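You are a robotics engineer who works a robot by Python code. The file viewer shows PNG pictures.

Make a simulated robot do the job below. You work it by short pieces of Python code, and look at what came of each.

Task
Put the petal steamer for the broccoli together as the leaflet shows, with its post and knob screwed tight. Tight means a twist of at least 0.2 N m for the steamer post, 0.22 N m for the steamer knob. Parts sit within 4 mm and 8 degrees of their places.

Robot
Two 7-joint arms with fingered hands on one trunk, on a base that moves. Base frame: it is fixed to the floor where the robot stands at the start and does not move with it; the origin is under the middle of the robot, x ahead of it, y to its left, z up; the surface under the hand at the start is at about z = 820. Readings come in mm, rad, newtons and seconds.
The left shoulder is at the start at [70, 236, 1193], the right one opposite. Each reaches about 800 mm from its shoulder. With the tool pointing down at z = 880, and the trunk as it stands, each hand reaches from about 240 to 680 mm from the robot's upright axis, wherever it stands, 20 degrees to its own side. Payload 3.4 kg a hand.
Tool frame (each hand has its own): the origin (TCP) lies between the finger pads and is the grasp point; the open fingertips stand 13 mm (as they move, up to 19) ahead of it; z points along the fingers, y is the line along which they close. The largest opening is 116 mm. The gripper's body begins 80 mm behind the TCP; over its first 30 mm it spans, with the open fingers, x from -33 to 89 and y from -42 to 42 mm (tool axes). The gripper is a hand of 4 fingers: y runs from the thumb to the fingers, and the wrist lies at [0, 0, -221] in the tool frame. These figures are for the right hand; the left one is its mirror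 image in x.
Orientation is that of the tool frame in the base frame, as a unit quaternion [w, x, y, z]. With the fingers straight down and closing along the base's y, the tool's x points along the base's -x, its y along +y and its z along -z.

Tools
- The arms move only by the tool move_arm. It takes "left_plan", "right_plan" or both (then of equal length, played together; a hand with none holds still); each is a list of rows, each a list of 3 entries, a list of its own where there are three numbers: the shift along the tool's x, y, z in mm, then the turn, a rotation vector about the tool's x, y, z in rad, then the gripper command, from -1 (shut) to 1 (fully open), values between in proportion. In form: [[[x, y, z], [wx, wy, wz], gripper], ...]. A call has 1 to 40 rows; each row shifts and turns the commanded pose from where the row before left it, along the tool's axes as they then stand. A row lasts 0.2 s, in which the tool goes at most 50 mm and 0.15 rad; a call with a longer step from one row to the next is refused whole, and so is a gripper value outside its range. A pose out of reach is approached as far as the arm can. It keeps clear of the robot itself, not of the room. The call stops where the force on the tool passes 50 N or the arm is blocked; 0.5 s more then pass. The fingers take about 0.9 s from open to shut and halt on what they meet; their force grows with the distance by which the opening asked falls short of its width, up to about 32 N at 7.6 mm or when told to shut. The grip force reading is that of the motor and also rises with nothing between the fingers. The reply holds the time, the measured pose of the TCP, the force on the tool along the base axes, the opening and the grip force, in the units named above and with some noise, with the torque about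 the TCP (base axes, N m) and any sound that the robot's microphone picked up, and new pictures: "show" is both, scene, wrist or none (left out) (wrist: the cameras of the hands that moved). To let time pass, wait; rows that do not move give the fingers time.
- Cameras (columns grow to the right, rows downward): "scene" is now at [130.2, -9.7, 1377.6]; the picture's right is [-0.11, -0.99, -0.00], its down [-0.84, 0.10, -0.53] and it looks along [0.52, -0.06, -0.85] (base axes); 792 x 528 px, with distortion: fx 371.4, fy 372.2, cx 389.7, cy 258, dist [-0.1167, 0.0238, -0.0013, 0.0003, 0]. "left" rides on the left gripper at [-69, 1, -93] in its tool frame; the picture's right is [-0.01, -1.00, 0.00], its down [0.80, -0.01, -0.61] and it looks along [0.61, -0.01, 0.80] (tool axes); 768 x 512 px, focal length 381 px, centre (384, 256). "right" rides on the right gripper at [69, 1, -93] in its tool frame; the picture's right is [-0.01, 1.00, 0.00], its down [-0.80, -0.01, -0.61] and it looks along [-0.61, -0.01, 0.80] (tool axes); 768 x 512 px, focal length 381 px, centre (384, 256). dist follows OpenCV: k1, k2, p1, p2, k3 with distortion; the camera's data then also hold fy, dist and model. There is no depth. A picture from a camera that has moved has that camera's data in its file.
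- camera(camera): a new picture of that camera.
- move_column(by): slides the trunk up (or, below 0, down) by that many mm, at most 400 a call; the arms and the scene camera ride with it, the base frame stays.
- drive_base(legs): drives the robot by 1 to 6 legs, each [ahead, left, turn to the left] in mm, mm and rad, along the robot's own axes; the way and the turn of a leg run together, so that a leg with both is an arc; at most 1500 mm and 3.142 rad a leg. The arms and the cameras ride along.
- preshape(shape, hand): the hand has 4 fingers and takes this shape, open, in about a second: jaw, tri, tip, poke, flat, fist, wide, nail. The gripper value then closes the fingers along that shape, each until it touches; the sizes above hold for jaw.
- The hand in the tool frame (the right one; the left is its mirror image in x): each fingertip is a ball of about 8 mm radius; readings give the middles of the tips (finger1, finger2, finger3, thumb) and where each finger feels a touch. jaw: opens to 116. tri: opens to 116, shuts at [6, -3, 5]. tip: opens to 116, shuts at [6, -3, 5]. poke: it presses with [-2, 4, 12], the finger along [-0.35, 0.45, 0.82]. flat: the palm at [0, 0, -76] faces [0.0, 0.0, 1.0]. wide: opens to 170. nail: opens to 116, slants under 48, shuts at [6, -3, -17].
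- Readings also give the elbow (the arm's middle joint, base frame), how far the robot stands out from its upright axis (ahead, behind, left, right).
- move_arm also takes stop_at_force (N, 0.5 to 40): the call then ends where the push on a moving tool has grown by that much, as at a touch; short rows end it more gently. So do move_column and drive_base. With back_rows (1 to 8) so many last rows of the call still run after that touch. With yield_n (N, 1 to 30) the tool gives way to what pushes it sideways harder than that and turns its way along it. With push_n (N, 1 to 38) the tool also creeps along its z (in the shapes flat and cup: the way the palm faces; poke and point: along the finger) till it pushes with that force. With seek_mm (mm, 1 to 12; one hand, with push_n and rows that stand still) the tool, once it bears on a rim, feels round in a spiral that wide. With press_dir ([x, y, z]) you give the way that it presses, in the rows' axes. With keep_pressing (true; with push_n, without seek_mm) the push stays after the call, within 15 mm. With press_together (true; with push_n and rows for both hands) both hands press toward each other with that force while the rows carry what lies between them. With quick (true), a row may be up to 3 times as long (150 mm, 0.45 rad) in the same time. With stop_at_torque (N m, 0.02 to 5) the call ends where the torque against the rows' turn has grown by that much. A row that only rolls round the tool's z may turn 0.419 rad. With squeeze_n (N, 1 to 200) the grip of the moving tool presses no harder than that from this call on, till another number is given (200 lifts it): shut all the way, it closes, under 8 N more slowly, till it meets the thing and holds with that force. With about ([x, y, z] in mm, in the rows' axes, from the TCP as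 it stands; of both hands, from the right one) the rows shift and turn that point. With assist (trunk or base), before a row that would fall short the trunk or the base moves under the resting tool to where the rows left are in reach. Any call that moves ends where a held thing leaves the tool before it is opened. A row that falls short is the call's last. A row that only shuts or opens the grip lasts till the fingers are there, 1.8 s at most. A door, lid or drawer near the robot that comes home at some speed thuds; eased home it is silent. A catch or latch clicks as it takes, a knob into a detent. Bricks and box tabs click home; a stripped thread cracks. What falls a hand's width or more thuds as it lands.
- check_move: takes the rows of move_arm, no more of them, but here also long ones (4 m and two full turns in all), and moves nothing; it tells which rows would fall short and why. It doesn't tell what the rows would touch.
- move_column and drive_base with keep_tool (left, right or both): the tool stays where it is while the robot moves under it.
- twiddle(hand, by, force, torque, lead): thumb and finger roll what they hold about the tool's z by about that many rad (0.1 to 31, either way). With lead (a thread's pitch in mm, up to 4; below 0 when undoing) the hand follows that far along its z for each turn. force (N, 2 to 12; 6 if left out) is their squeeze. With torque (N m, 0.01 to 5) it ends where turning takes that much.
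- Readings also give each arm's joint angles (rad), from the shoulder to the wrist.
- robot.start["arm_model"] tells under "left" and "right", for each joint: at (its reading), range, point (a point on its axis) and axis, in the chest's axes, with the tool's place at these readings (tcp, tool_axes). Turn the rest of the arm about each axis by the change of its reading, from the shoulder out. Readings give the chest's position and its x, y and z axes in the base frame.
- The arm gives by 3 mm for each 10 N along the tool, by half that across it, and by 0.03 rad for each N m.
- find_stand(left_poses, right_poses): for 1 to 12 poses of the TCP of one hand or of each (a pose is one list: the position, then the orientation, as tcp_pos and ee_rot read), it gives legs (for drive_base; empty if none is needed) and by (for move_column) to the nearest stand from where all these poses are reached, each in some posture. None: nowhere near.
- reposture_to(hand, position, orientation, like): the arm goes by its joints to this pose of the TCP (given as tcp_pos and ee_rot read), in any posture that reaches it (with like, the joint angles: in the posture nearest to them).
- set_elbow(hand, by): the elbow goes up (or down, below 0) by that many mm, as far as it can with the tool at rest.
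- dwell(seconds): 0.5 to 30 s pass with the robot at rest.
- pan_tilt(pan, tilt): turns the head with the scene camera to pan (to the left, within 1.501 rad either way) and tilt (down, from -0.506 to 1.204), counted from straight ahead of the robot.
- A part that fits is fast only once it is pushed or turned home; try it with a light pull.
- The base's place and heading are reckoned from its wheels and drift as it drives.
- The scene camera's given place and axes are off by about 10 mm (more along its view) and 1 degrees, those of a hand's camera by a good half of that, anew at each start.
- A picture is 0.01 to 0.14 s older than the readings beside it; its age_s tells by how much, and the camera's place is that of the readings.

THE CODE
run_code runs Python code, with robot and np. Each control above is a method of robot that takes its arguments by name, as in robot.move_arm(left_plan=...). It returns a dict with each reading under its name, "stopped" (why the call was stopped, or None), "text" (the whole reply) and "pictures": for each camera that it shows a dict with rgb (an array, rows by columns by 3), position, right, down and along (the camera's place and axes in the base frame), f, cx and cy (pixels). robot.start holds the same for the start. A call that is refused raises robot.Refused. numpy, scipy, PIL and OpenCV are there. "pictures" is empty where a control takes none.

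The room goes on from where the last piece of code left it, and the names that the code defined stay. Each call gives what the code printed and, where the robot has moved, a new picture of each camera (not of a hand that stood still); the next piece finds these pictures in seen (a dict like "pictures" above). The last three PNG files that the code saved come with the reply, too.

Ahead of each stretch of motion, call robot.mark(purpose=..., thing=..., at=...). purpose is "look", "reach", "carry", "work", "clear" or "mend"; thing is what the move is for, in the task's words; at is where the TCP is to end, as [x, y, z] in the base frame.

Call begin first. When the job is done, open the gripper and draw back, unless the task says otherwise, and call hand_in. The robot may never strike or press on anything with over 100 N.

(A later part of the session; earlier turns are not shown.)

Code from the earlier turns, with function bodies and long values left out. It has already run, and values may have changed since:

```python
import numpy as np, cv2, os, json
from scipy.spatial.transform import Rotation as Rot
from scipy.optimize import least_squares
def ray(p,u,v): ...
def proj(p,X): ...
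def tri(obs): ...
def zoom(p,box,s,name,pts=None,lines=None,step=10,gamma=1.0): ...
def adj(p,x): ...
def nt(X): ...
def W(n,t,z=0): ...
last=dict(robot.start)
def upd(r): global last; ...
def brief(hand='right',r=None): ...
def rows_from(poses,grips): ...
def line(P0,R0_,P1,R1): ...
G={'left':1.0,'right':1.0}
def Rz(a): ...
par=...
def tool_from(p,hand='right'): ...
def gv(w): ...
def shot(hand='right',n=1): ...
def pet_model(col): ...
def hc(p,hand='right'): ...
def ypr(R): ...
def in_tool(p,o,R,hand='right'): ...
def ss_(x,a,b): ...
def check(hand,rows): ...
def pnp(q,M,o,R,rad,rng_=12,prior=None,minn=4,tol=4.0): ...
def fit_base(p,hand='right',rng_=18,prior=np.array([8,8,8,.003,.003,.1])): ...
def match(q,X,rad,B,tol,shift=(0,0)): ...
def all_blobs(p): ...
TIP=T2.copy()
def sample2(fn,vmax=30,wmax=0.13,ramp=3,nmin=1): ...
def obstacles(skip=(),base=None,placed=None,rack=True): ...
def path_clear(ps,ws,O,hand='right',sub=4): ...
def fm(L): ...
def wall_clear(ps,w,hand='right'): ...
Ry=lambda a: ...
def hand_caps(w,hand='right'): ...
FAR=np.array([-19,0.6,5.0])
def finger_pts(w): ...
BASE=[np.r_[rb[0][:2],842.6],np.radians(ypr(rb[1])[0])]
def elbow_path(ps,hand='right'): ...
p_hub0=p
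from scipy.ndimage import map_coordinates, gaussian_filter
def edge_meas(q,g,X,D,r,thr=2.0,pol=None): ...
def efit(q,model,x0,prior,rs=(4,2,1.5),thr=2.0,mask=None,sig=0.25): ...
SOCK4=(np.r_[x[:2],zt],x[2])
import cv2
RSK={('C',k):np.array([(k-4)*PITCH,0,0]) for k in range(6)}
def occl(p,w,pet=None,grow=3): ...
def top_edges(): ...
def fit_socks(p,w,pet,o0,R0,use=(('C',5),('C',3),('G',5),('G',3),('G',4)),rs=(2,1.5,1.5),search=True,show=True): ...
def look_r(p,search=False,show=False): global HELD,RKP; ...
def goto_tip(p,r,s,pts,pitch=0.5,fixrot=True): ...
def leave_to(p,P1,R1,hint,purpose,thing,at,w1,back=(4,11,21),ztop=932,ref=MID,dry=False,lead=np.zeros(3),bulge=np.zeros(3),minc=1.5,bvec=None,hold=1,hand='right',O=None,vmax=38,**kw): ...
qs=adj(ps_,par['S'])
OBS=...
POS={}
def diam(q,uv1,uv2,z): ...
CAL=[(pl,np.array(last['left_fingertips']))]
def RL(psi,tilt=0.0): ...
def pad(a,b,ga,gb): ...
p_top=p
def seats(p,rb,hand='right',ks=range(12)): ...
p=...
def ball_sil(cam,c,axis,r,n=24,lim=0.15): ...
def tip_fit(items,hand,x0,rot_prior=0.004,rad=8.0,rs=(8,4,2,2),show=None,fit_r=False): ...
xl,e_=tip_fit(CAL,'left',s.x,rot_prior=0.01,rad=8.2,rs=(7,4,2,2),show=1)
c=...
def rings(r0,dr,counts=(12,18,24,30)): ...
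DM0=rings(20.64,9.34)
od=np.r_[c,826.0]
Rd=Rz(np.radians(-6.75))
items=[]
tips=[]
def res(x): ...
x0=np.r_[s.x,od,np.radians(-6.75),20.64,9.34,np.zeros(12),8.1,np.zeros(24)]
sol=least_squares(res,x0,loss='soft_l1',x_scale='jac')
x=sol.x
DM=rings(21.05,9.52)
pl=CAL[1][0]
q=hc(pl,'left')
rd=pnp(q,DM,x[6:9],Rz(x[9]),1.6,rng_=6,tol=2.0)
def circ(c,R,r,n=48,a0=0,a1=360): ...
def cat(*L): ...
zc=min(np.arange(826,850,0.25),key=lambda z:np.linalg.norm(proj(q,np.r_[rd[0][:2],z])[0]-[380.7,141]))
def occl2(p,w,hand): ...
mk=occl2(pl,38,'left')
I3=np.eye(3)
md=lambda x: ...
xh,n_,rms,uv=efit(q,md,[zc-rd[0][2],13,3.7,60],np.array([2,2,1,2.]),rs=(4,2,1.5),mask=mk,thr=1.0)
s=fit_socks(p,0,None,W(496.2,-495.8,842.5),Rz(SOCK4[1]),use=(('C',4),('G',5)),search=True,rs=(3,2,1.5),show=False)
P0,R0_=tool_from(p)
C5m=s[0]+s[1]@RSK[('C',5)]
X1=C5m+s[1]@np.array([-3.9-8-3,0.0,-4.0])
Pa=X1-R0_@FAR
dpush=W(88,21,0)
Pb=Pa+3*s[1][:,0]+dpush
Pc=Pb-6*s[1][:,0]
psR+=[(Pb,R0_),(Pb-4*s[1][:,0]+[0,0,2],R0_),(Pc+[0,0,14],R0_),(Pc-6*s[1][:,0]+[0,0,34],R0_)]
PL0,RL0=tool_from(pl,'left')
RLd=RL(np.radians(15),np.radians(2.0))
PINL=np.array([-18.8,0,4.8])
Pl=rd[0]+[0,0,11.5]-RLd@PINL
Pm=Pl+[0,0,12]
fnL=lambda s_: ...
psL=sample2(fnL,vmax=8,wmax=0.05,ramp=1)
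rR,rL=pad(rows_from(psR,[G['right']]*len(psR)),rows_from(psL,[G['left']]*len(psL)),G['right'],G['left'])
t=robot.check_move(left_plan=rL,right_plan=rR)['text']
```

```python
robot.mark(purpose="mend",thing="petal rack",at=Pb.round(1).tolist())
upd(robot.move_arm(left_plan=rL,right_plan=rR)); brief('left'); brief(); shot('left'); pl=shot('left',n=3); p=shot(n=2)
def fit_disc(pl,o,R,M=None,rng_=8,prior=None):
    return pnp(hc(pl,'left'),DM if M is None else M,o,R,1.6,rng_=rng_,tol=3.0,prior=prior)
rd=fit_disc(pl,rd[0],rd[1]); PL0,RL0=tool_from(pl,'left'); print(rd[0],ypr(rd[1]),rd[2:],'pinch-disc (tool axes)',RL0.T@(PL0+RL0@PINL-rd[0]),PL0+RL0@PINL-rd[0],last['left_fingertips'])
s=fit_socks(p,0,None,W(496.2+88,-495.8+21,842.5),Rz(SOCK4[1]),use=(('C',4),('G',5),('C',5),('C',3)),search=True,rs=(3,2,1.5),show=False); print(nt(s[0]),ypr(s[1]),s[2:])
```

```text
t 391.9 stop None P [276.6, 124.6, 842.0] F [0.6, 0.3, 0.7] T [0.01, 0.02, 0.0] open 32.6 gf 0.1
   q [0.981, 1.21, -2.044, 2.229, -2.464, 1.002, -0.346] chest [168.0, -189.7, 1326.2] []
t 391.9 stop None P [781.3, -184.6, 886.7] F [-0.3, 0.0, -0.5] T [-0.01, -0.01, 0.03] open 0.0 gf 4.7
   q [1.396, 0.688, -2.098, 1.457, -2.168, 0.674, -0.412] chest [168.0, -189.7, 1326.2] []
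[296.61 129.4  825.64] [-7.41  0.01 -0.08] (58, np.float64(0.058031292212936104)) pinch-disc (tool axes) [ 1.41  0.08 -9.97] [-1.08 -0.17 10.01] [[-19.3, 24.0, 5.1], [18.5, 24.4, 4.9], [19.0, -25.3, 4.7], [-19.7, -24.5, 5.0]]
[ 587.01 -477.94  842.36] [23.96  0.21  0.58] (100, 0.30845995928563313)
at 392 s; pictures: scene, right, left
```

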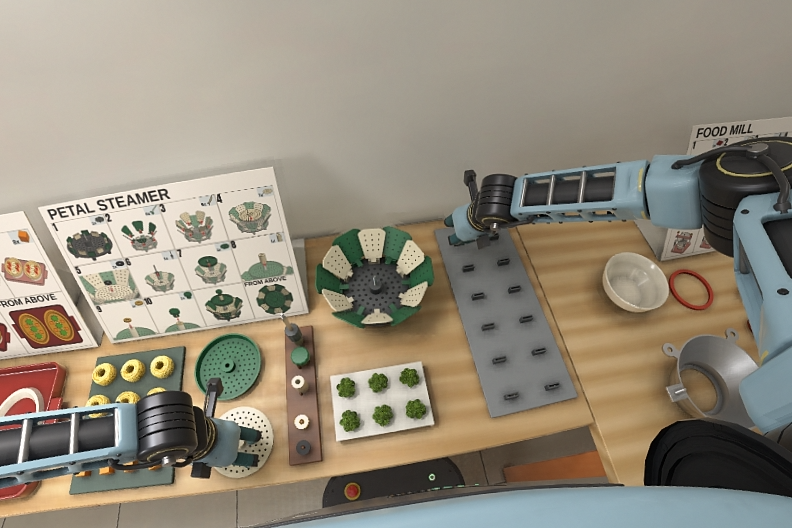

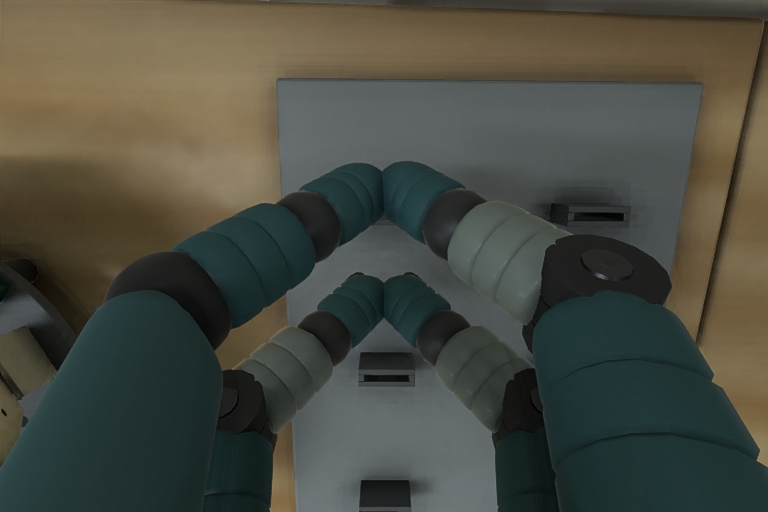

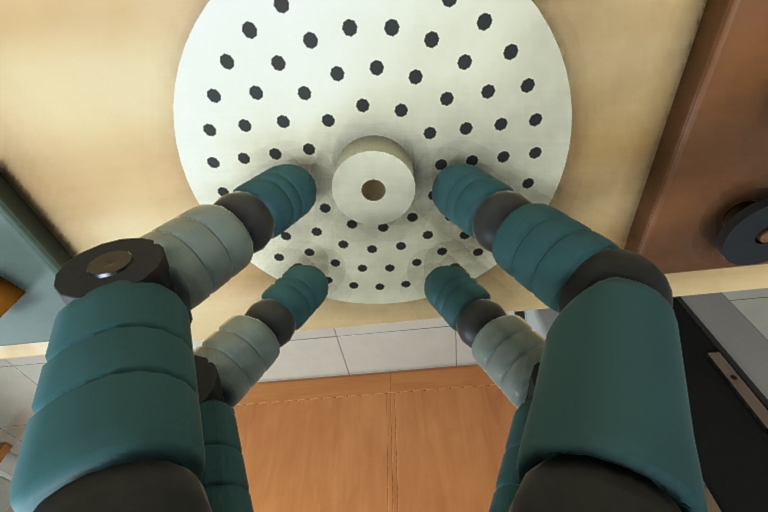

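```python
robot.mark(purpose="reach",thing="perforated disc",at=(PL0-[0,0,1]).round(1).tolist())
Z3=[0,0,0]
upd(robot.move_arm(left_plan=[[[-0.5,0,0],Z3,G['left']],[Z3,Z3,G['left']],[Z3,Z3,G['left']],[Z3,Z3,-1.0],[Z3,Z3,-1.0],[Z3,Z3,-1.0]],push_n=2,squeeze_n=7)); G['left']=-1.0; brief('left')
pl=shot('left',n=2); rd=fit_disc(pl,rd[0],rd[1]); PL0,RL0=tool_from(pl,'left'); print(rd[0],ypr(rd[1]),rd[2:],'pinch-disc',RL0.T@(PL0+RL0@PINL-rd[0]),last['left_fingertips'])
```

```text
t 394.8 stop None P [276.8, 123.7, 838.5] F [1.1, 1.1, 1.1] T [0.02, 0.0, -0.01] open 13.1 gf 6.5
   q [0.972, 1.197, -2.044, 2.215, -2.47, 0.997, -0.34] chest [168.1, -189.6, 1326.2] ['left_touch: [[-17.9, 11.1, 5.4], -, -, [-20.3, -14.1, 3.8]]']
[296.28 128.75 825.12] [-4.02  0.01  0.05] (54, np.float64(0.0736894388746373)) pinch-disc [ 0.87  1.02 -6.15] [[-18.8, 15.8, 3.9], [19.2, 4.9, 4.2], [19.2, -7.7, 3.7], [-18.9, -17.5, 3.3]]
at 395 s; pictures: scene, left
```

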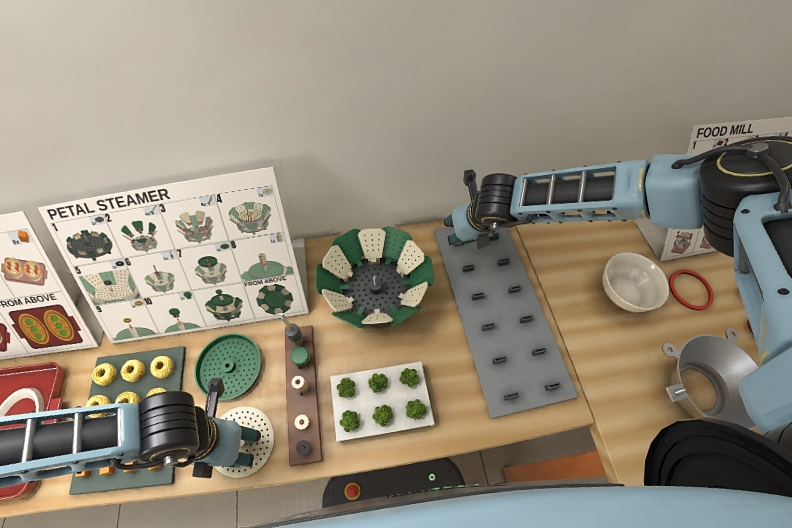

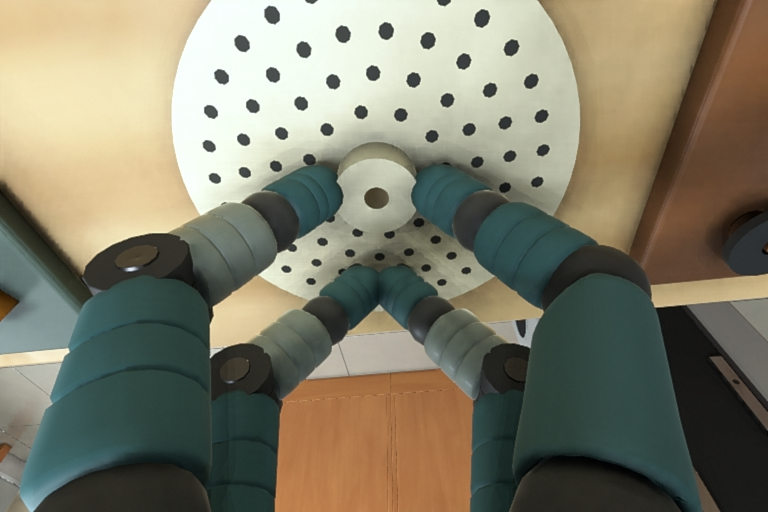

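```python
from scipy.interpolate import PchipInterpolator
HD=in_tool(pl,rd[0],rd[1],'left'); print(HD[0])
def spline(pts):
    pts=np.array(pts,float); d=np.r_[0,np.cumsum(np.linalg.norm(np.diff(pts,axis=0),axis=1))]; f=PchipInterpolator(d/d[-1],pts); return lambda s:f(np.clip(s,0,1))
c0=rd[0]; n0,t0,_=nt(c0); nb,tb,_=nt(BASE[0])
sp=spline([c0,c0+[0,0,14],W(n0+6,t0-12,866),W(n0+32,t0-70,905),W(410,-175,935),W(490,-245,940),W(nb-8,tb+2,930),W(nb,tb,912),W(nb,tb,906)])
fn=lambda s:(sp(s)-RL0@HD[0],RL0); ps=sample2(fn,vmax=30,ramp=2)
def cyl_pts(c,r,z0,z1): return np.array([[c[0]+r*np.cos(a),c[1]+r*np.sin(a),z] for a in np.linspace(0,2*np.pi,12,endpoint=False) for z in np.linspace(z0,z1,max(2,int((z1-z0)/6)))])
def board_obs():
    return dict(post=np.r_[cyl_pts(POS['post'],19,850,905),cyl_pts(POS['post'],5,905,962)],knob=cyl_pts(POS['knob'],19,835,858),spacer=cyl_pts(POS['spacer'],11.5,835,873),yellow=cyl_pts(POS['yellow'],13,835,846),dark=cyl_pts(POS['dark'],13,835,846),tray=cyl_pts(POS['tray'],66,822,845))
BO=board_obs(); BO['broc']=np.array([W(n,t,885) for n in range(290,410,15) for t in range(-340,-150,15)]); OA=dict(obstacles(),**BO)
def disc_clear(ps,H,r,zlo,zhi,O):
    best={}
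    for i in range(len(ps)-1):
        for s in (0,0.33,0.66,1):
            P,R=line(*ps[i],*ps[i+1])(s); c=P+R@H[0]
            for nm,X in O.items():
                d=np.hypot(np.clip(np.linalg.norm(X[:,:2]-c[:2],axis=1)-r,0,None),np.clip(np.maximum(c[2]+zlo-X[:,2],X[:,2]-c[2]-zhi),0,None)).min()
                if nm not in best or d<best[nm][0]: best[nm]=(round(d,1),round(i+s,1))
    return sorted([(float(v[0]),k,v[1]) for k,v in best.items()])[:6]
print(len(ps),disc_clear(ps,HD,60,-4.5,0,OA),fm(path_clear(ps,25,OA,'left',sub=2)),wall_clear(ps,25,'left'),elbow_path(ps,'left'))
rows=rows_from(ps,[-1.0]*len(ps)); t=check('left',rows+rows_from([ps[-1],(ps[-1][0]-[0,0,40],RL0)],[-1.0])); print(t)
```

```text
[-19.67  -1.02  10.95]
19 [(11.9, 'stud', 18), (15.2, 'tray', 1.7), (22.1, 'spacer', 4.7), (22.2, 'P6', 10.3), (23.0, 'P7', 10.7), (24.7, 'P5', 11.7)] [(19.2, 'stud', 'th.tip', 18.0), (25.5, 'P7', 'th.nail', 12.5), (25.7, 'P6', 'f1.nail', 12.5), (37.9, 'broc', 'th.nail', 7.5), (39.3, 'P8', 'f3.nail', 14.5)] 95.0 (array([ 1.19,  0.05, -1.64,  1.12, -1.86,  1.34, -0.59]), array([[ 249.,  239., 1244.],
       [ 246.,  242., 1249.],
       [ 242.,  245., 1256.],
       [ 251.,  243., 1257.],
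       [ 268.,  234., 1254.],
       [ 289.,  220., 1248.],
       [ 311.,  203., 1243.],
       [ 331.,  184., 1238.],
       [ 349.,  162., 1234.],
       [ 364.,  140., 1231.],
       [ 377.,  118., 1229.],
       [ 387.,   97., 1229.],
       [ 394.,   75., 1229.],
       [ 400.,   56., 1230.],
       [ 404.,   38., 1231.],
       [ 407.,   18., 1231.],
       [ 408.,   -5., 1231.],
       [ 405.,  -17., 1225.],
       [ 403.,  -20., 1221.]]))
every row is in reach
left fingertips at the last pose, as now bent (base frame): [[623.0, -18.0, 873.0], [589.0, -38.0, 874.0], [592.0, -50.0, 874.0], [632.0, -51.0, 873.0]]
at 395 s; pictures: scene
```

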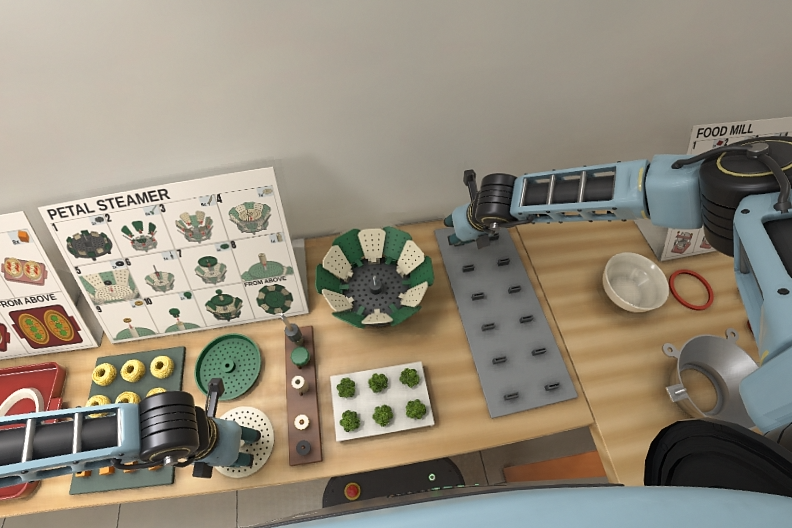

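```python
ql=hc(CAL[0][0],'left'); Xb,rs=tri([(qs,341.5,378),(ql,650,131)]); print(nt(Xb),rs)
for k,(a_,b_) in OBS.items():
    X,rs=tri([(qs,*a_),(ql,*b_)]); print(k,nt(X),rs)
if Xb[2]<880:
    robot.mark(purpose="carry",thing="perforated disc",at=(ps[-1][0]-[0,0,39]).round(1).tolist())
    upd(robot.move_arm(left_plan=rows)); brief('left'); shot('left'); pl=shot('left',n=3)
```

```text
[ 380.96 -195.73  850.9 ] [1.08, 1.08]
disc [322.66   3.73 833.14] [0.03, 0.03]
tray [461.33  27.12 832.  ] [0.27, 0.27]
spacer [ 399.68 -114.98  867.46] [0.66, 0.66]
yellow [ 336.64 -111.19  841.29] [0.48, 0.48]
dark [ 294.69 -110.83  841.  ] [0.39, 0.39]
knob [ 451.25 -118.65  852.03] [0.9, 0.9]
post [ 489.57 -113.53  953.71] [1.48, 1.48]
t 399.8 stop None P [609.5, -38.2, 917.4] F [0.2, 0.1, 0.0] T [-0.01, -0.01, 0.01] open 12.8 gf 7.3
   q [1.178, 0.072, -1.634, 1.154, -1.873, 1.346, -0.578] chest [170.7, -191.0, 1328.4] ['left_touch: [[-17.3, 10.0, 5.5], -, -, [-19.7, -13.1, 4.4]]']
at 400 s; pictures: scene, left
```

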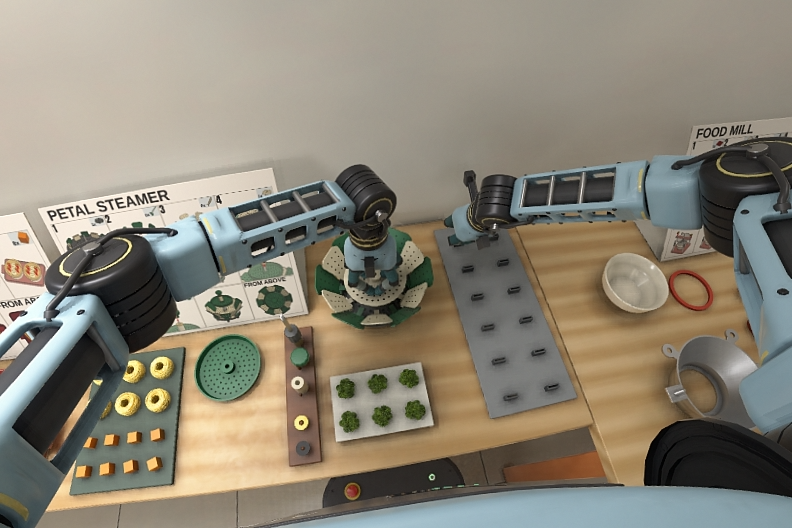

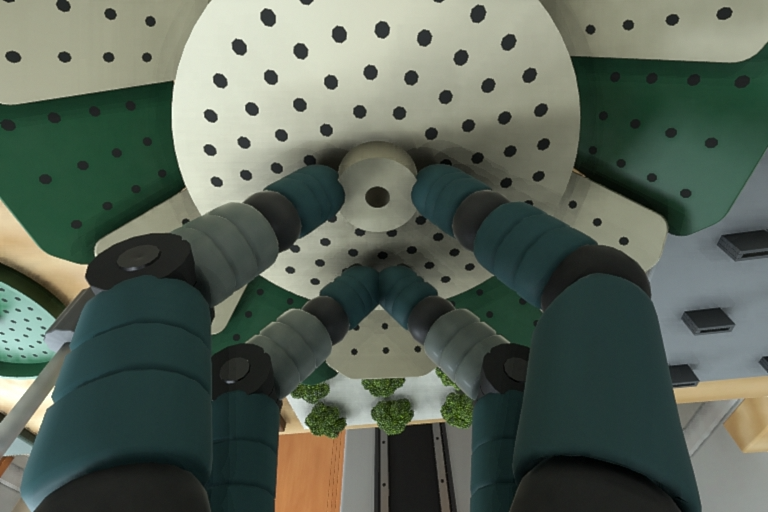

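```python
def petal_holes():
    L=[]
    for k in range(12):
        R=Rz(k*np.pi/6); Rp=R@Ry(np.radians(-0.2)); o=R@np.array([(72.0 if k%2==0 else 64.0)-0.25,0,-0.12])-Rp@TIP; L.append(o+pet_model('G' if k%2==0 else 'C')@Rp.T)
    return np.concatenate(L)
PH_=petal_holes()
def fit_base_p(p,hand='left',rng_=14,excl=None):
    q=hc(p,hand); M=PH_
    if excl is not None:
        c,r=excl; X=BASE[0]+M@Rz(BASE[1]).T; cam=q['position']; t=(c[2]-cam[2])/(X[:,2]-cam[2]); Y=cam+(X-cam)*t[:,None]; M=M[(np.linalg.norm(Y[:,:2]-c[:2],axis=1)>r)|(t>1)]
    uv=proj(q,BASE[0]+M@Rz(BASE[1]).T); M=M[~occl2(p,max(0,(G[hand]+1)*58) if G[hand]>-1 else 20,hand)(uv)]
    return pnp(q,M,BASE[0],Rz(BASE[1]),1.3,rng_=rng_,prior=np.array([5,5,5,.004,.004,.05]),tol=4.0)
def look_disc(pl,M=None,H=None,zb=-4.5,rad=60):
    global HD
    P,Rt=tool_from(pl,'left'); rd=fit_disc(pl,P+Rt@HD[0],Rt@HD[1],M); HD=in_tool(pl,rd[0],rd[1],'left')
    rb=fit_base_p(pl,excl=(rd[0],rad+3)); e=rd[0]+rd[1][:,2]*zb-rb[0]
    print('bottom-base',e,'tilt',np.degrees(rd[1][:2,2]),'base',rb[0],ypr(rb[1]),'n',rd[2],rb[2],round(rb[3],2),'inhand',HD[0]); return rd,rb,e
rd,rb,e=look_disc(pl); q=hc(pl,'left'); zoom(pl,(0,0,768,400),1.8,'a.png',pts=proj(q,rb[0]+PH_@rb[1].T),step=100)
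_=seats(pl,rb,'left')
```

```text
bottom-base [-3.97 -3.41 56.71] tilt [-0.32 -0.26] base [633.42 -31.31 844.79] [-12.45  -0.07  -0.13] n 54 32 0.24 inhand [-19.87  -1.23  11.3 ]
3 C tip [ -0.3   0.1 -15.6] toe z 19.1 ypr [ 0.1 -0.3  0. ] 6 0.01
4 G tip [ -0.3  -0.1 -15.5] toe z 19.2 ypr [ 0.2 -0.4  0.2] 11 0.05
10 G tip [ -0.4  -0.  -15.6] toe z 19.1 ypr [ 0.2 -0.   0. ] 12 0.04
at 400 s; pictures: a.png
```

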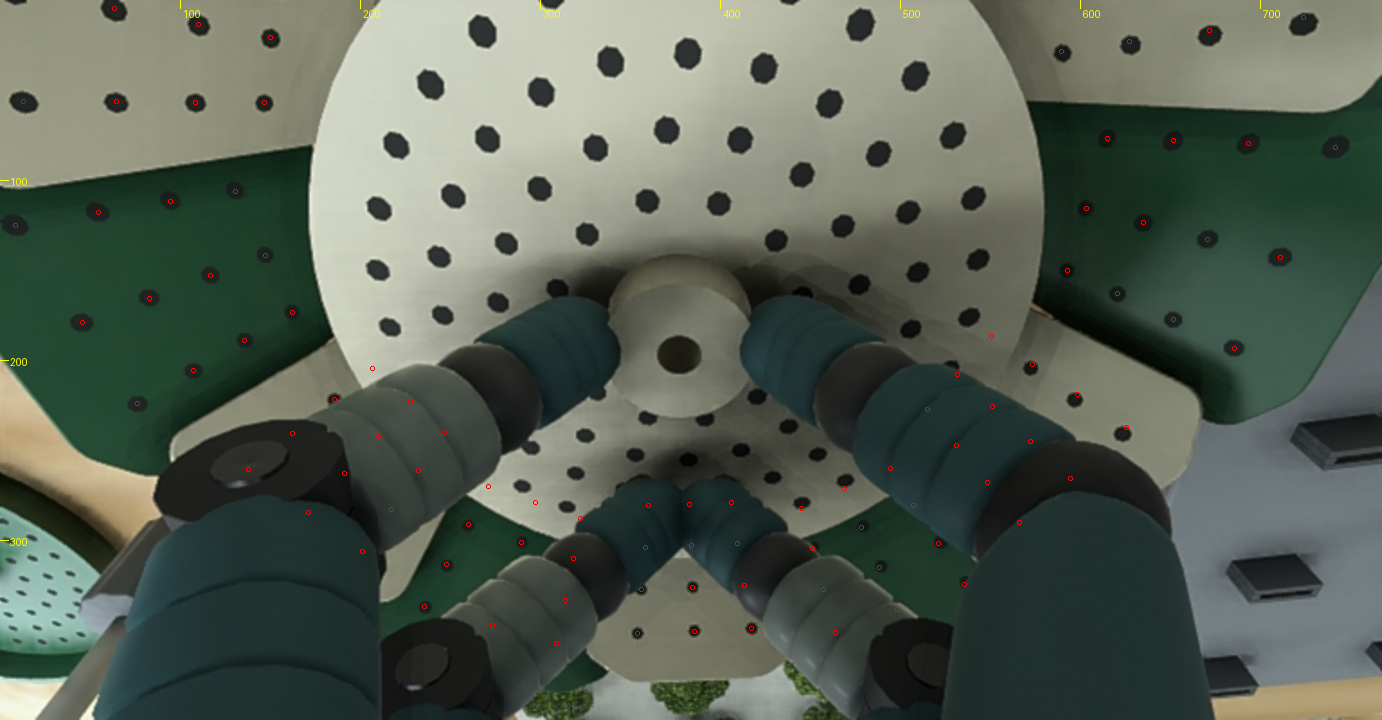

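```python
BASE_R=[BASE[0].copy(),BASE[1]]; BASE[0]=rb[0].copy(); BASE[1]=np.radians(ypr(rb[1])[0])
def lmove(pl,ds,hand='left',**kw):
    P,Rt=tool_from(pl,hand); rows=[[(Rt.T@np.array(d,float)).tolist(),[0,0,0],G[hand]] for d in ds]
    upd(robot.move_arm(**{hand+'_plan':rows},**kw)); brief(hand); shot(hand); return shot(hand,n=2)
d=np.r_[-e[:2],53.0-e[2]]; pl=lmove(pl,[d*0.6,d*0.4]); rd,rb,e=look_disc(pl)
for i in range(2):
    if np.linalg.norm(e[:2])<0.7: break
    pl=lmove(pl,[np.r_[-e[:2]*0.8,min(0,52.5-e[2])]]); rd,rb,e=look_disc(pl)
if np.linalg.norm(e[:2])<0.9:
    dz=(45.5-e[2])/4; pl=lmove(pl,[np.r_[-e[:2]*0.4,dz]]+[[0,0,dz]]*3,stop_at_force=3); rd,rb,e=look_disc(pl)
```

```text
t 400.8 stop None P [611.7, -33.6, 912.4] F [0.4, 0.0, -1.5] T [0.0, 0.03, 0.01] open 12.9 gf 7.0
   q [1.171, 0.07, -1.635, 1.131, -1.873, 1.337, -0.597] chest [170.7, -191.0, 1328.4] ['left_touch: [[-18.4, 11.4, 4.8], -, -, [-19.9, -12.2, 4.1]]']
bottom-base [-2.06  1.08 52.05] tilt [-1.09  3.57] base [632.94 -31.91 844.65] [-12.43  -0.14  -0.24] n 54 36 0.24 inhand [-19.84  -0.91  11.43]
t 401.4 stop None P [613.5, -34.9, 913.2] F [0.6, -0.9, -0.4] T [0.03, -0.01, 0.02] open 13.2 gf 6.9
   q [1.173, 0.059, -1.634, 1.114, -1.869, 1.337, -0.606] chest [170.8, -191.1, 1328.4] ['left_touch: [[-18.0, 11.0, 5.2], -, -, [-20.0, -11.9, 3.8]]']
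bottom-base [ 0.2   0.75 52.07] tilt [-0.63  2.84] base [633.08 -32.02 845.38] [-12.36  -0.04  -0.25] n 54 37 0.23 inhand [-19.82  -1.22  11.29]
t 402.0 stop None P [614.2, -36.3, 914.1] F [-0.4, 0.1, -0.3] T [-0.02, 0.02, 0.0] open 13.2 gf 6.8
   q [1.173, 0.056, -1.634, 1.108, -1.869, 1.337, -0.607] chest [170.8, -191.1, 1328.4] ['left_touch: [[-18.6, 11.4, 5.6], -, -, [-19.8, -12.3, 3.9]]']
bottom-base [ 1.03  0.11 52.28] tilt [-0.75  2.77] base [634.65 -32.51 843.93] [-12.26  -0.14  -0.18] n 54 39 0.22 inhand [-19.82  -1.22  11.29]
at 402 s; pictures: scene, left
```

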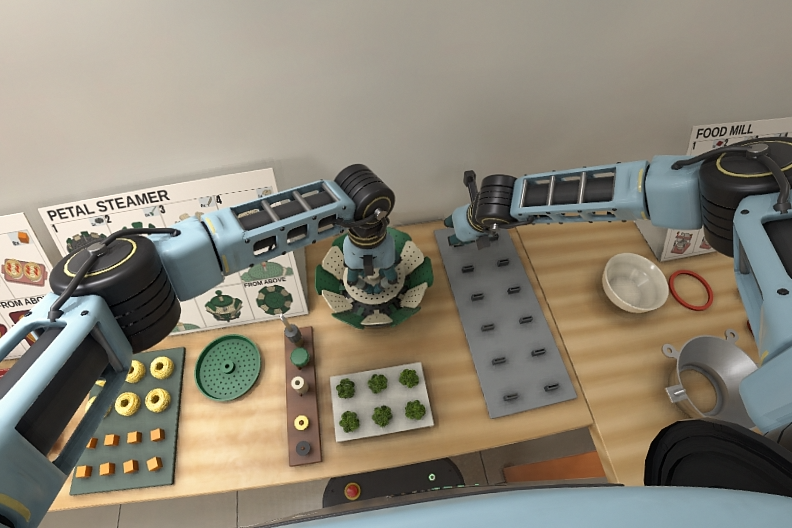

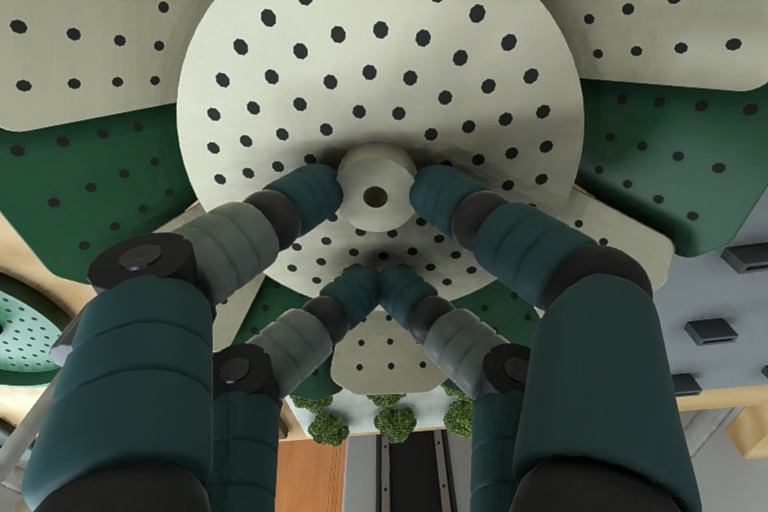

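```python
Bs=[BASE[0].copy(),BASE[1]]
for nm,pp,guess,box in (('a',p_hub0,[632.15,-36.33,842.54],(320,90,440,270)),('b',p_top,[628.48,-32.72,842.48],(355,65,455,140))):
    BASE[0]=np.array(guess); BASE[1]=np.radians(-12.5); r_=fit_base(pp); qq=hc(pp)
    L=[proj(qq,circ(r_[0]+[0,0,z],I3,r)[0]) for z,r in ((0,13.5),(20.5,13.5),(20.5,3),(50,3),(54,2.2))]
    zoom(pp,box,7 if nm=='a' else 11,nm+'.png',lines=[np.r_[l,l[:1]] for l in L],gamma=0.7)
BASE[0],BASE[1]=Bs
```

```text
at 402 s; pictures: a.png, b.png
```

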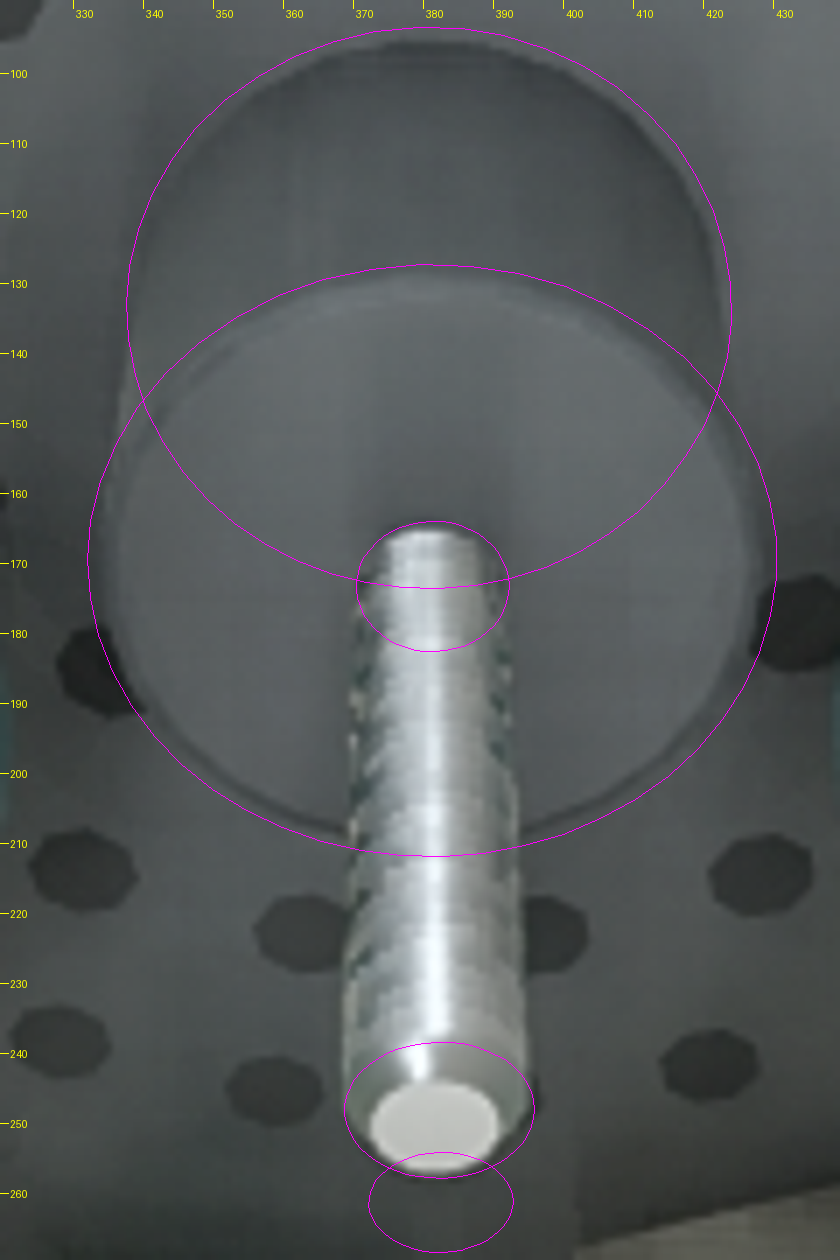

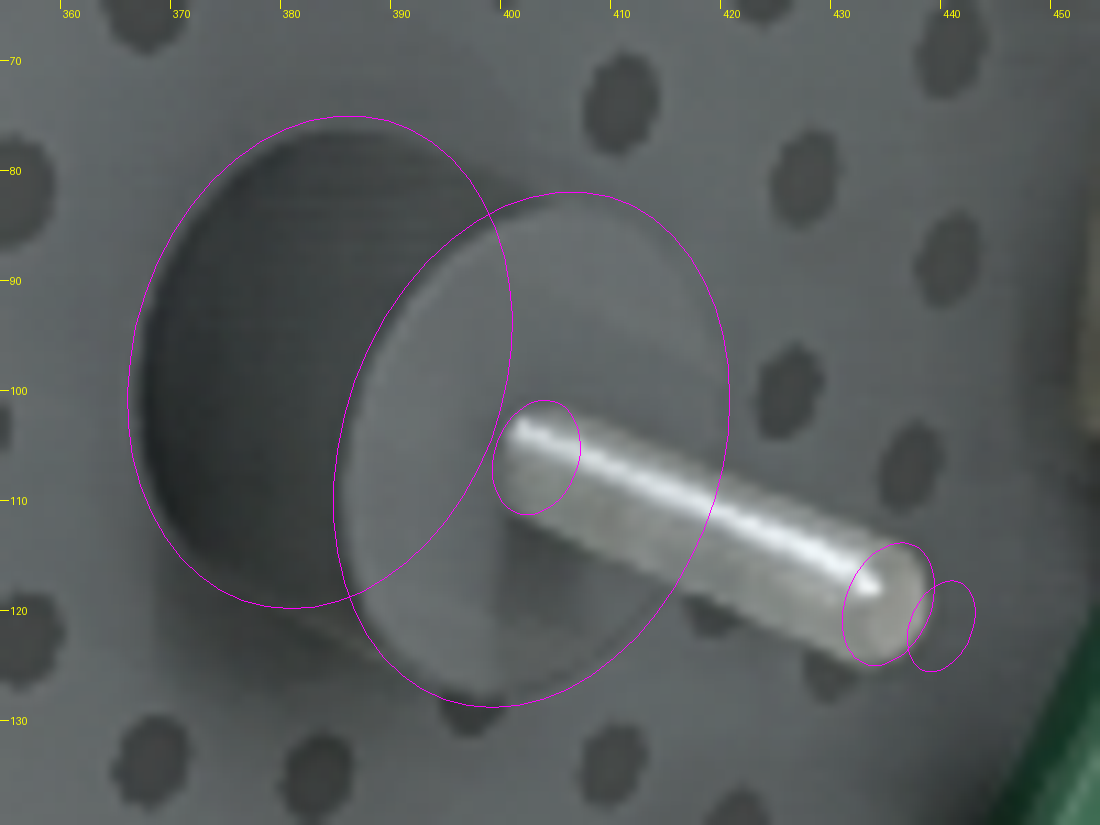

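```python
def level_move(pl,rd,zb,ds,hand='left',**kw):
    P,Rt=tool_from(pl,hand); c=rd[0]+rd[1][:,2]*zb; ax=np.cross(rd[1][:,2],[0,0,1.]); Rl_=Rot.from_rotvec(ax).as_matrix(); ps=[(P,Rt)]; acc=np.zeros(3)
    for d in ds: acc=acc+d; ps.append((c+acc+Rl_@(P-c),Rl_@Rt))
    upd(robot.move_arm(**{hand+'_plan':rows_from(ps,[G[hand]]*len(ps))},**kw)); brief(hand); shot(hand); return shot(hand,n=2)
pl=level_move(pl,rd,-4.5,[np.r_[-e[:2]*0.6,0.3]]); rd,rb,e=look_disc(pl)
if np.linalg.norm(e[:2])<1.2:
    dz=(46-e[2])/4; pl=lmove(pl,[np.r_[-e[:2]*0.5,dz]]+[[0,0,dz]]*3,stop_at_force=3); rd,rb,e=look_disc(pl)
```

```text
t 402.7 stop None P [613.3, -36.5, 913.9] F [-0.2, -0.5, -0.5] T [-0.01, 0.0, -0.01] open 13.2 gf 7.0
   q [1.182, 0.017, -1.653, 1.075, -1.88, 1.368, -0.592] chest [170.6, -190.4, 1327.5] ['left_touch: [[-18.1, 11.0, 4.8], -, -, [-20.1, -12.3, 4.6]]']
bottom-base [ 0.41 -0.04 52.07] tilt [ 0.15 -0.01] base [632.69 -32.05 844.16] [-12.36   0.15   0.2 ] n 54 37 0.23 inhand [-19.81  -1.23  11.29]
t 403.9 stop None P [613.1, -37.0, 907.0] F [1.0, 0.1, 0.5] T [0.01, 0.02, 0.03] open 13.2 gf 7.1
   q [1.171, 0.014, -1.66, 1.068, -1.885, 1.356, -0.592] chest [170.5, -189.9, 1327.5] ['left_touch: [[-18.5, 11.0, 5.2], -, -, [-19.9, -12.1, 3.4]]']
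bottom-base [-0.82 -0.27 46.7 ] tilt [-1.14 -0.38] base [632.34 -32.06 843.19] [-12.54  -0.05  -0.05] n 52 30 0.28 inhand [-20.08  -1.24  11.3 ]
at 404 s; pictures: scene, left
```

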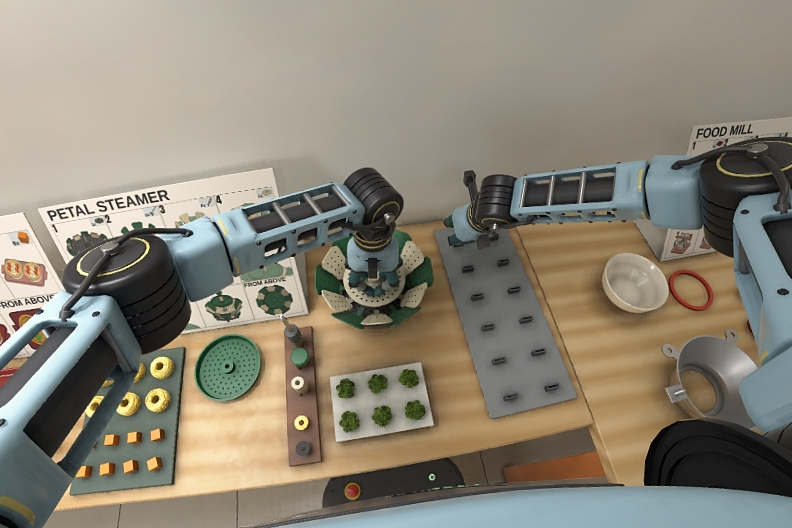

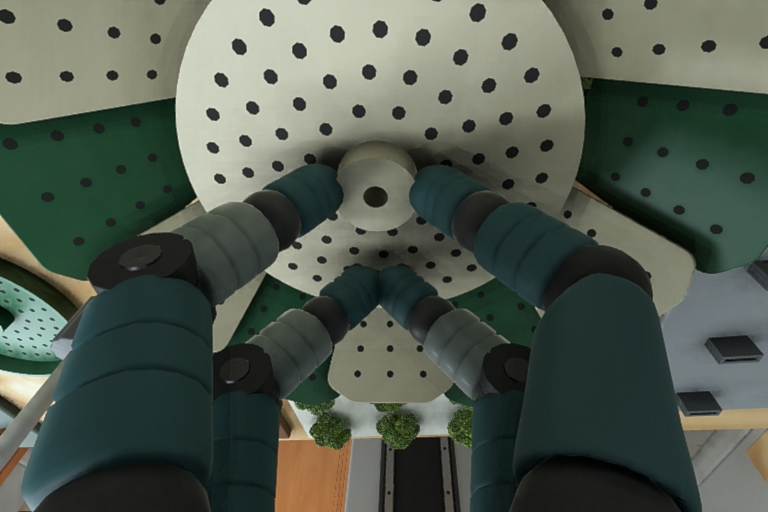

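```python
robot.mark(purpose="carry",thing="perforated disc",at=[613.0,-37.0,881.0])
pl=lmove(pl,[[0.5,0.2,-3.5]]+[[0,0,-4.5]]*4+[[0,0,-2.5],[0,0,-1.5],[0,0,-1.5]],stop_at_force=3); rd,rb,e=look_disc(pl)
```

```text
t 405.8 stop None P [613.6, -36.3, 880.3] F [-0.1, -0.2, 1.7] T [0.0, -0.02, 0.02] open 13.2 gf 6.9
   q [1.126, -0.033, -1.679, 0.955, -1.899, 1.302, -0.639] chest [170.4, -190.0, 1327.5] ['left_touch: [[-18.3, 11.1, 4.5], -, -, [-20.2, -12.6, 5.5]]']
bottom-base [ 0.68 -0.21 19.4 ] tilt [-0.11  0.09] base [635.54 -31.79 843.89] [-12.4   -0.18  -0.22] n 53 32 0.23 inhand [-19.87  -1.25  11.3 ]
at 406 s; pictures: scene, left
```

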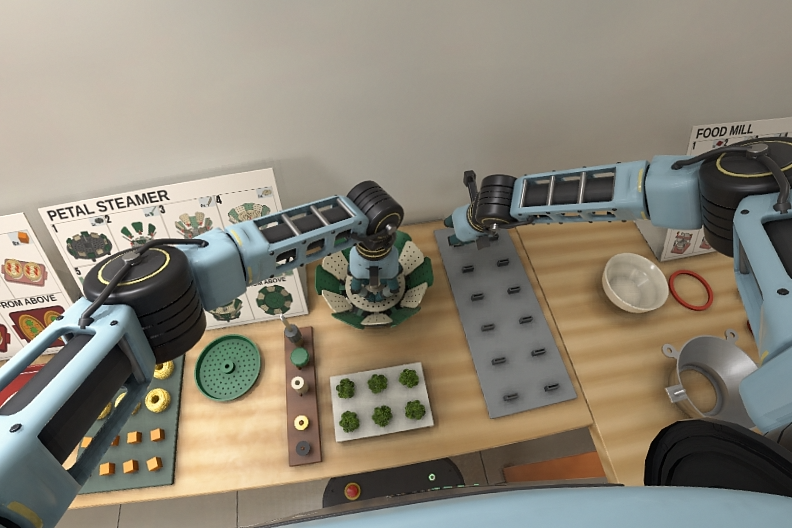

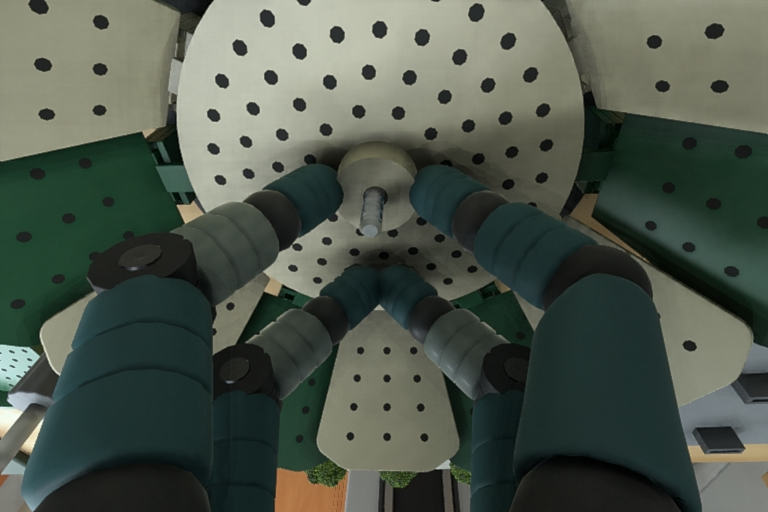

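```python
BASE[0]=rb[0].copy(); BASE[1]=np.radians(ypr(rb[1])[0]); DISC=(rd[0].copy(),rd[1].copy()); DISC_REL=(rb[1].T@(rd[0]-rb[0]),np.radians(ypr(rd[1])[0])-BASE[1])
ql=hc(CAL[0][0],'left'); q1=hc(CAL[1][0],'left')
Xd,rs=tri([(ql,542.5,202),(q1,695,176.8)]); Xy,rs2=tri([(ql,552,169),(q1,744.5,54.5)]); print(nt(Xd),rs,nt(Xy),rs2)
for k,(a_,b_) in OBS.items(): POS[k]=tri([(qs,*a_),(ql,*b_)])[0]+[0,0,2.5]
def lpath(pl,pts,R1,ref,vmax=36,wmax=0.14,rot=(0.1,0.9),hand='left',ramp=2):
    P0,R0_=tool_from(pl,hand); sp=spline([P0+R0_@ref]+list(pts)); rv=Rot.from_matrix(R1@R0_.T).as_rotvec()
    def fn(s):
        R=Rot.from_rotvec(rv*ss_(s,*rot)).as_matrix()@R0_; return sp(s)-R@ref,R
    return sample2(fn,vmax=vmax,wmax=wmax,ramp=ramp)
PL0,RL0=tool_from(pl,'left'); X0=PL0+RL0@PINL; nb,tb,_=nt(X0); nd,td,_=nt(Xd); RLd=RL(np.radians(15),np.radians(1.0))
ps=lpath(pl,[X0+[0,0,22],W(nb-6,tb+3,925),W(nb-70,tb+35,936),W(400,-180,925),W(330,-132,895),W(nd+3,td-2,872),W(nd,td,864)],RLd,PINL)
OA=dict(obstacles(),**board_obs()); OA['broc']=BO['broc']
rows=[[Z3,Z3,gv(34)]]+rows_from(ps,[gv(34)]*len(ps)); pc=fm(path_clear(ps,34,OA,'left',sub=2)); t=check('left',rows); print(len(rows),pc,t)
if 'fall short' not in t and pc[0][0]>3:
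    robot.mark(purpose="reach",thing="dark washer",at=(ps[-1][0]-[0,0,22]).round(1).tolist()); G['left']=gv(34)
    upd(robot.move_arm(left_plan=rows)); brief('left'); shot('left'); pl=shot('left',n=3)
```

```text
[ 298.06 -107.96  847.92] [0.8, 0.8] [ 336.91 -111.18  843.59] [1.16, 1.16]
14 [(2.1, 'broc', 'th.nail', 10.5), (5.3, 'P8', 'f3.nail', 0.0), (6.5, 'P6', 'f2.nail', 0.0), (10.8, 'dark', 'th.tip', 13.0), (12.5, 'P7', 'th.nail', 5.5)] every row is in reach
left fingertips at the last pose, as now bent (base frame): [[309.0, 31.0, 866.0], [275.0, 10.0, 868.0], [279.0, -1.0, 868.0], [318.0, -2.0, 867.0]]
at 406 s; pictures: scene
```

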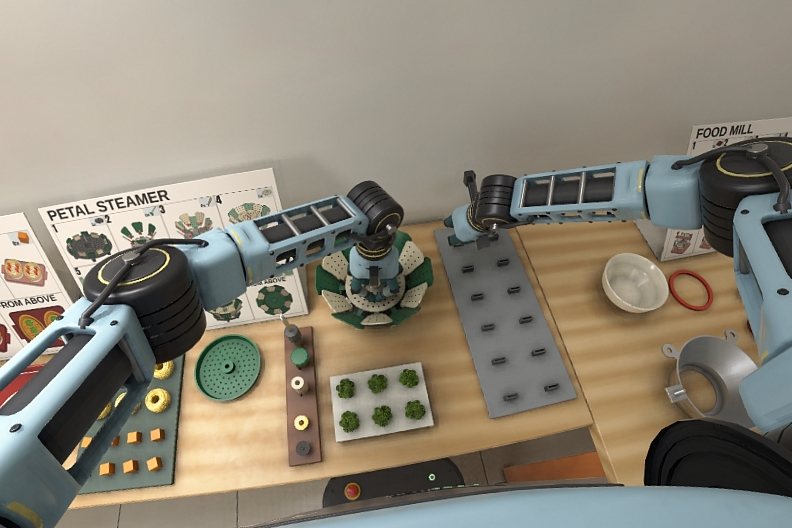

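```python
BO['broc']=np.array([W(n,t,874) for n in range(290,410,15) for t in range(-340,-170,15)]); OA['broc']=BO['broc']; nd,td=295.5,-110.0
ps=lpath(pl,[X0+[0,0,22],W(nb-6,tb+3,925),W(nb-70,tb+35,936),W(400,-175,926),W(330,-126,897),W(nd+3,td-1,873),W(nd,td,865)],RLd,PINL)
rows=[[Z3,Z3,gv(34)]]+rows_from(ps,[gv(34)]*len(ps)); pc=fm(path_clear(ps,34,OA,'left',sub=2)); t=check('left',rows); print(len(rows),pc,t)
if 'fall short' not in t and pc[0][0]>3:
    robot.mark(purpose="reach",thing="dark washer",at=(ps[-1][0]-[0,0,22]).round(1).tolist()); G['left']=gv(34)
    upd(robot.move_arm(left_plan=rows)); brief('left'); shot('left'); pl=shot('left',n=3)
```

```text
14 [(5.3, 'P8', 'f3.nail', 0.0), (6.5, 'P6', 'f2.nail', 0.0), (12.6, 'P7', 'th.nail', 5.5), (13.0, 'dark', 'th.tip', 13.0), (13.2, 'stud', 'th.tip', 0.0)] every row is in reach
left fingertips at the last pose, as now bent (base frame): [[308.0, 28.0, 867.0], [274.0, 7.0, 869.0], [277.0, -4.0, 869.0], [317.0, -5.0, 868.0]]
t 410.5 stop None P [291.2, 6.8, 873.2] F [-0.6, -0.5, 0.5] T [-0.03, 0.03, -0.01] open 34.2 gf 0.1
   q [0.955, 0.813, -2.03, 2.32, -2.524, 1.3, 0.056] chest [168.8, -190.6, 1328.5] []
at 410 s; pictures: scene, left
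```

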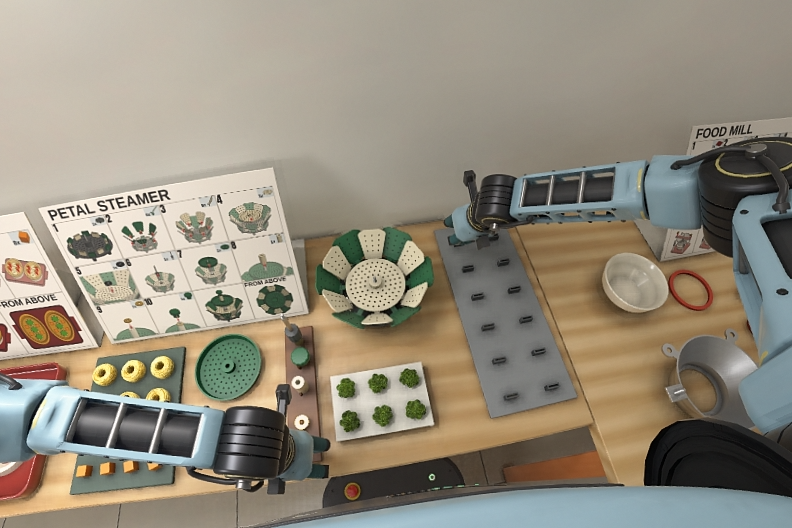

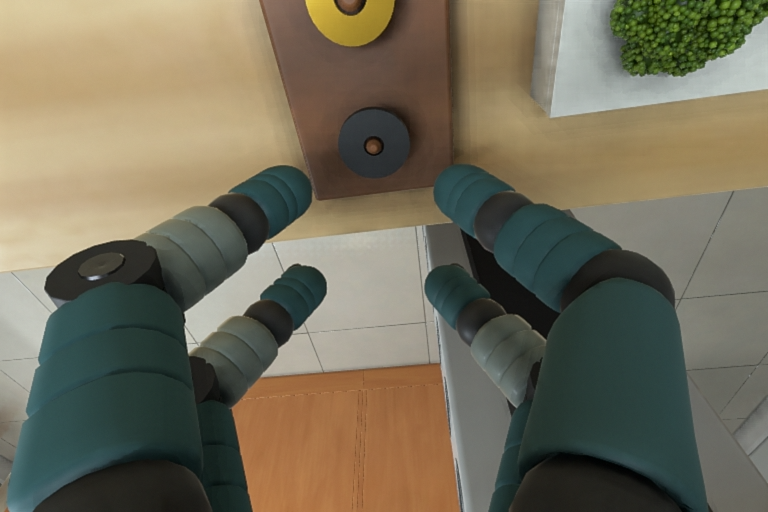

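```python
pw=pl; zoom(pw,(295,90,475,215),7,'a.png',gamma=0.7); zoom(CAL[1][0],(570,125,760,240),7,'b.png',gamma=0.7)
```

```text
at 410 s; pictures: a.png, b.png
```

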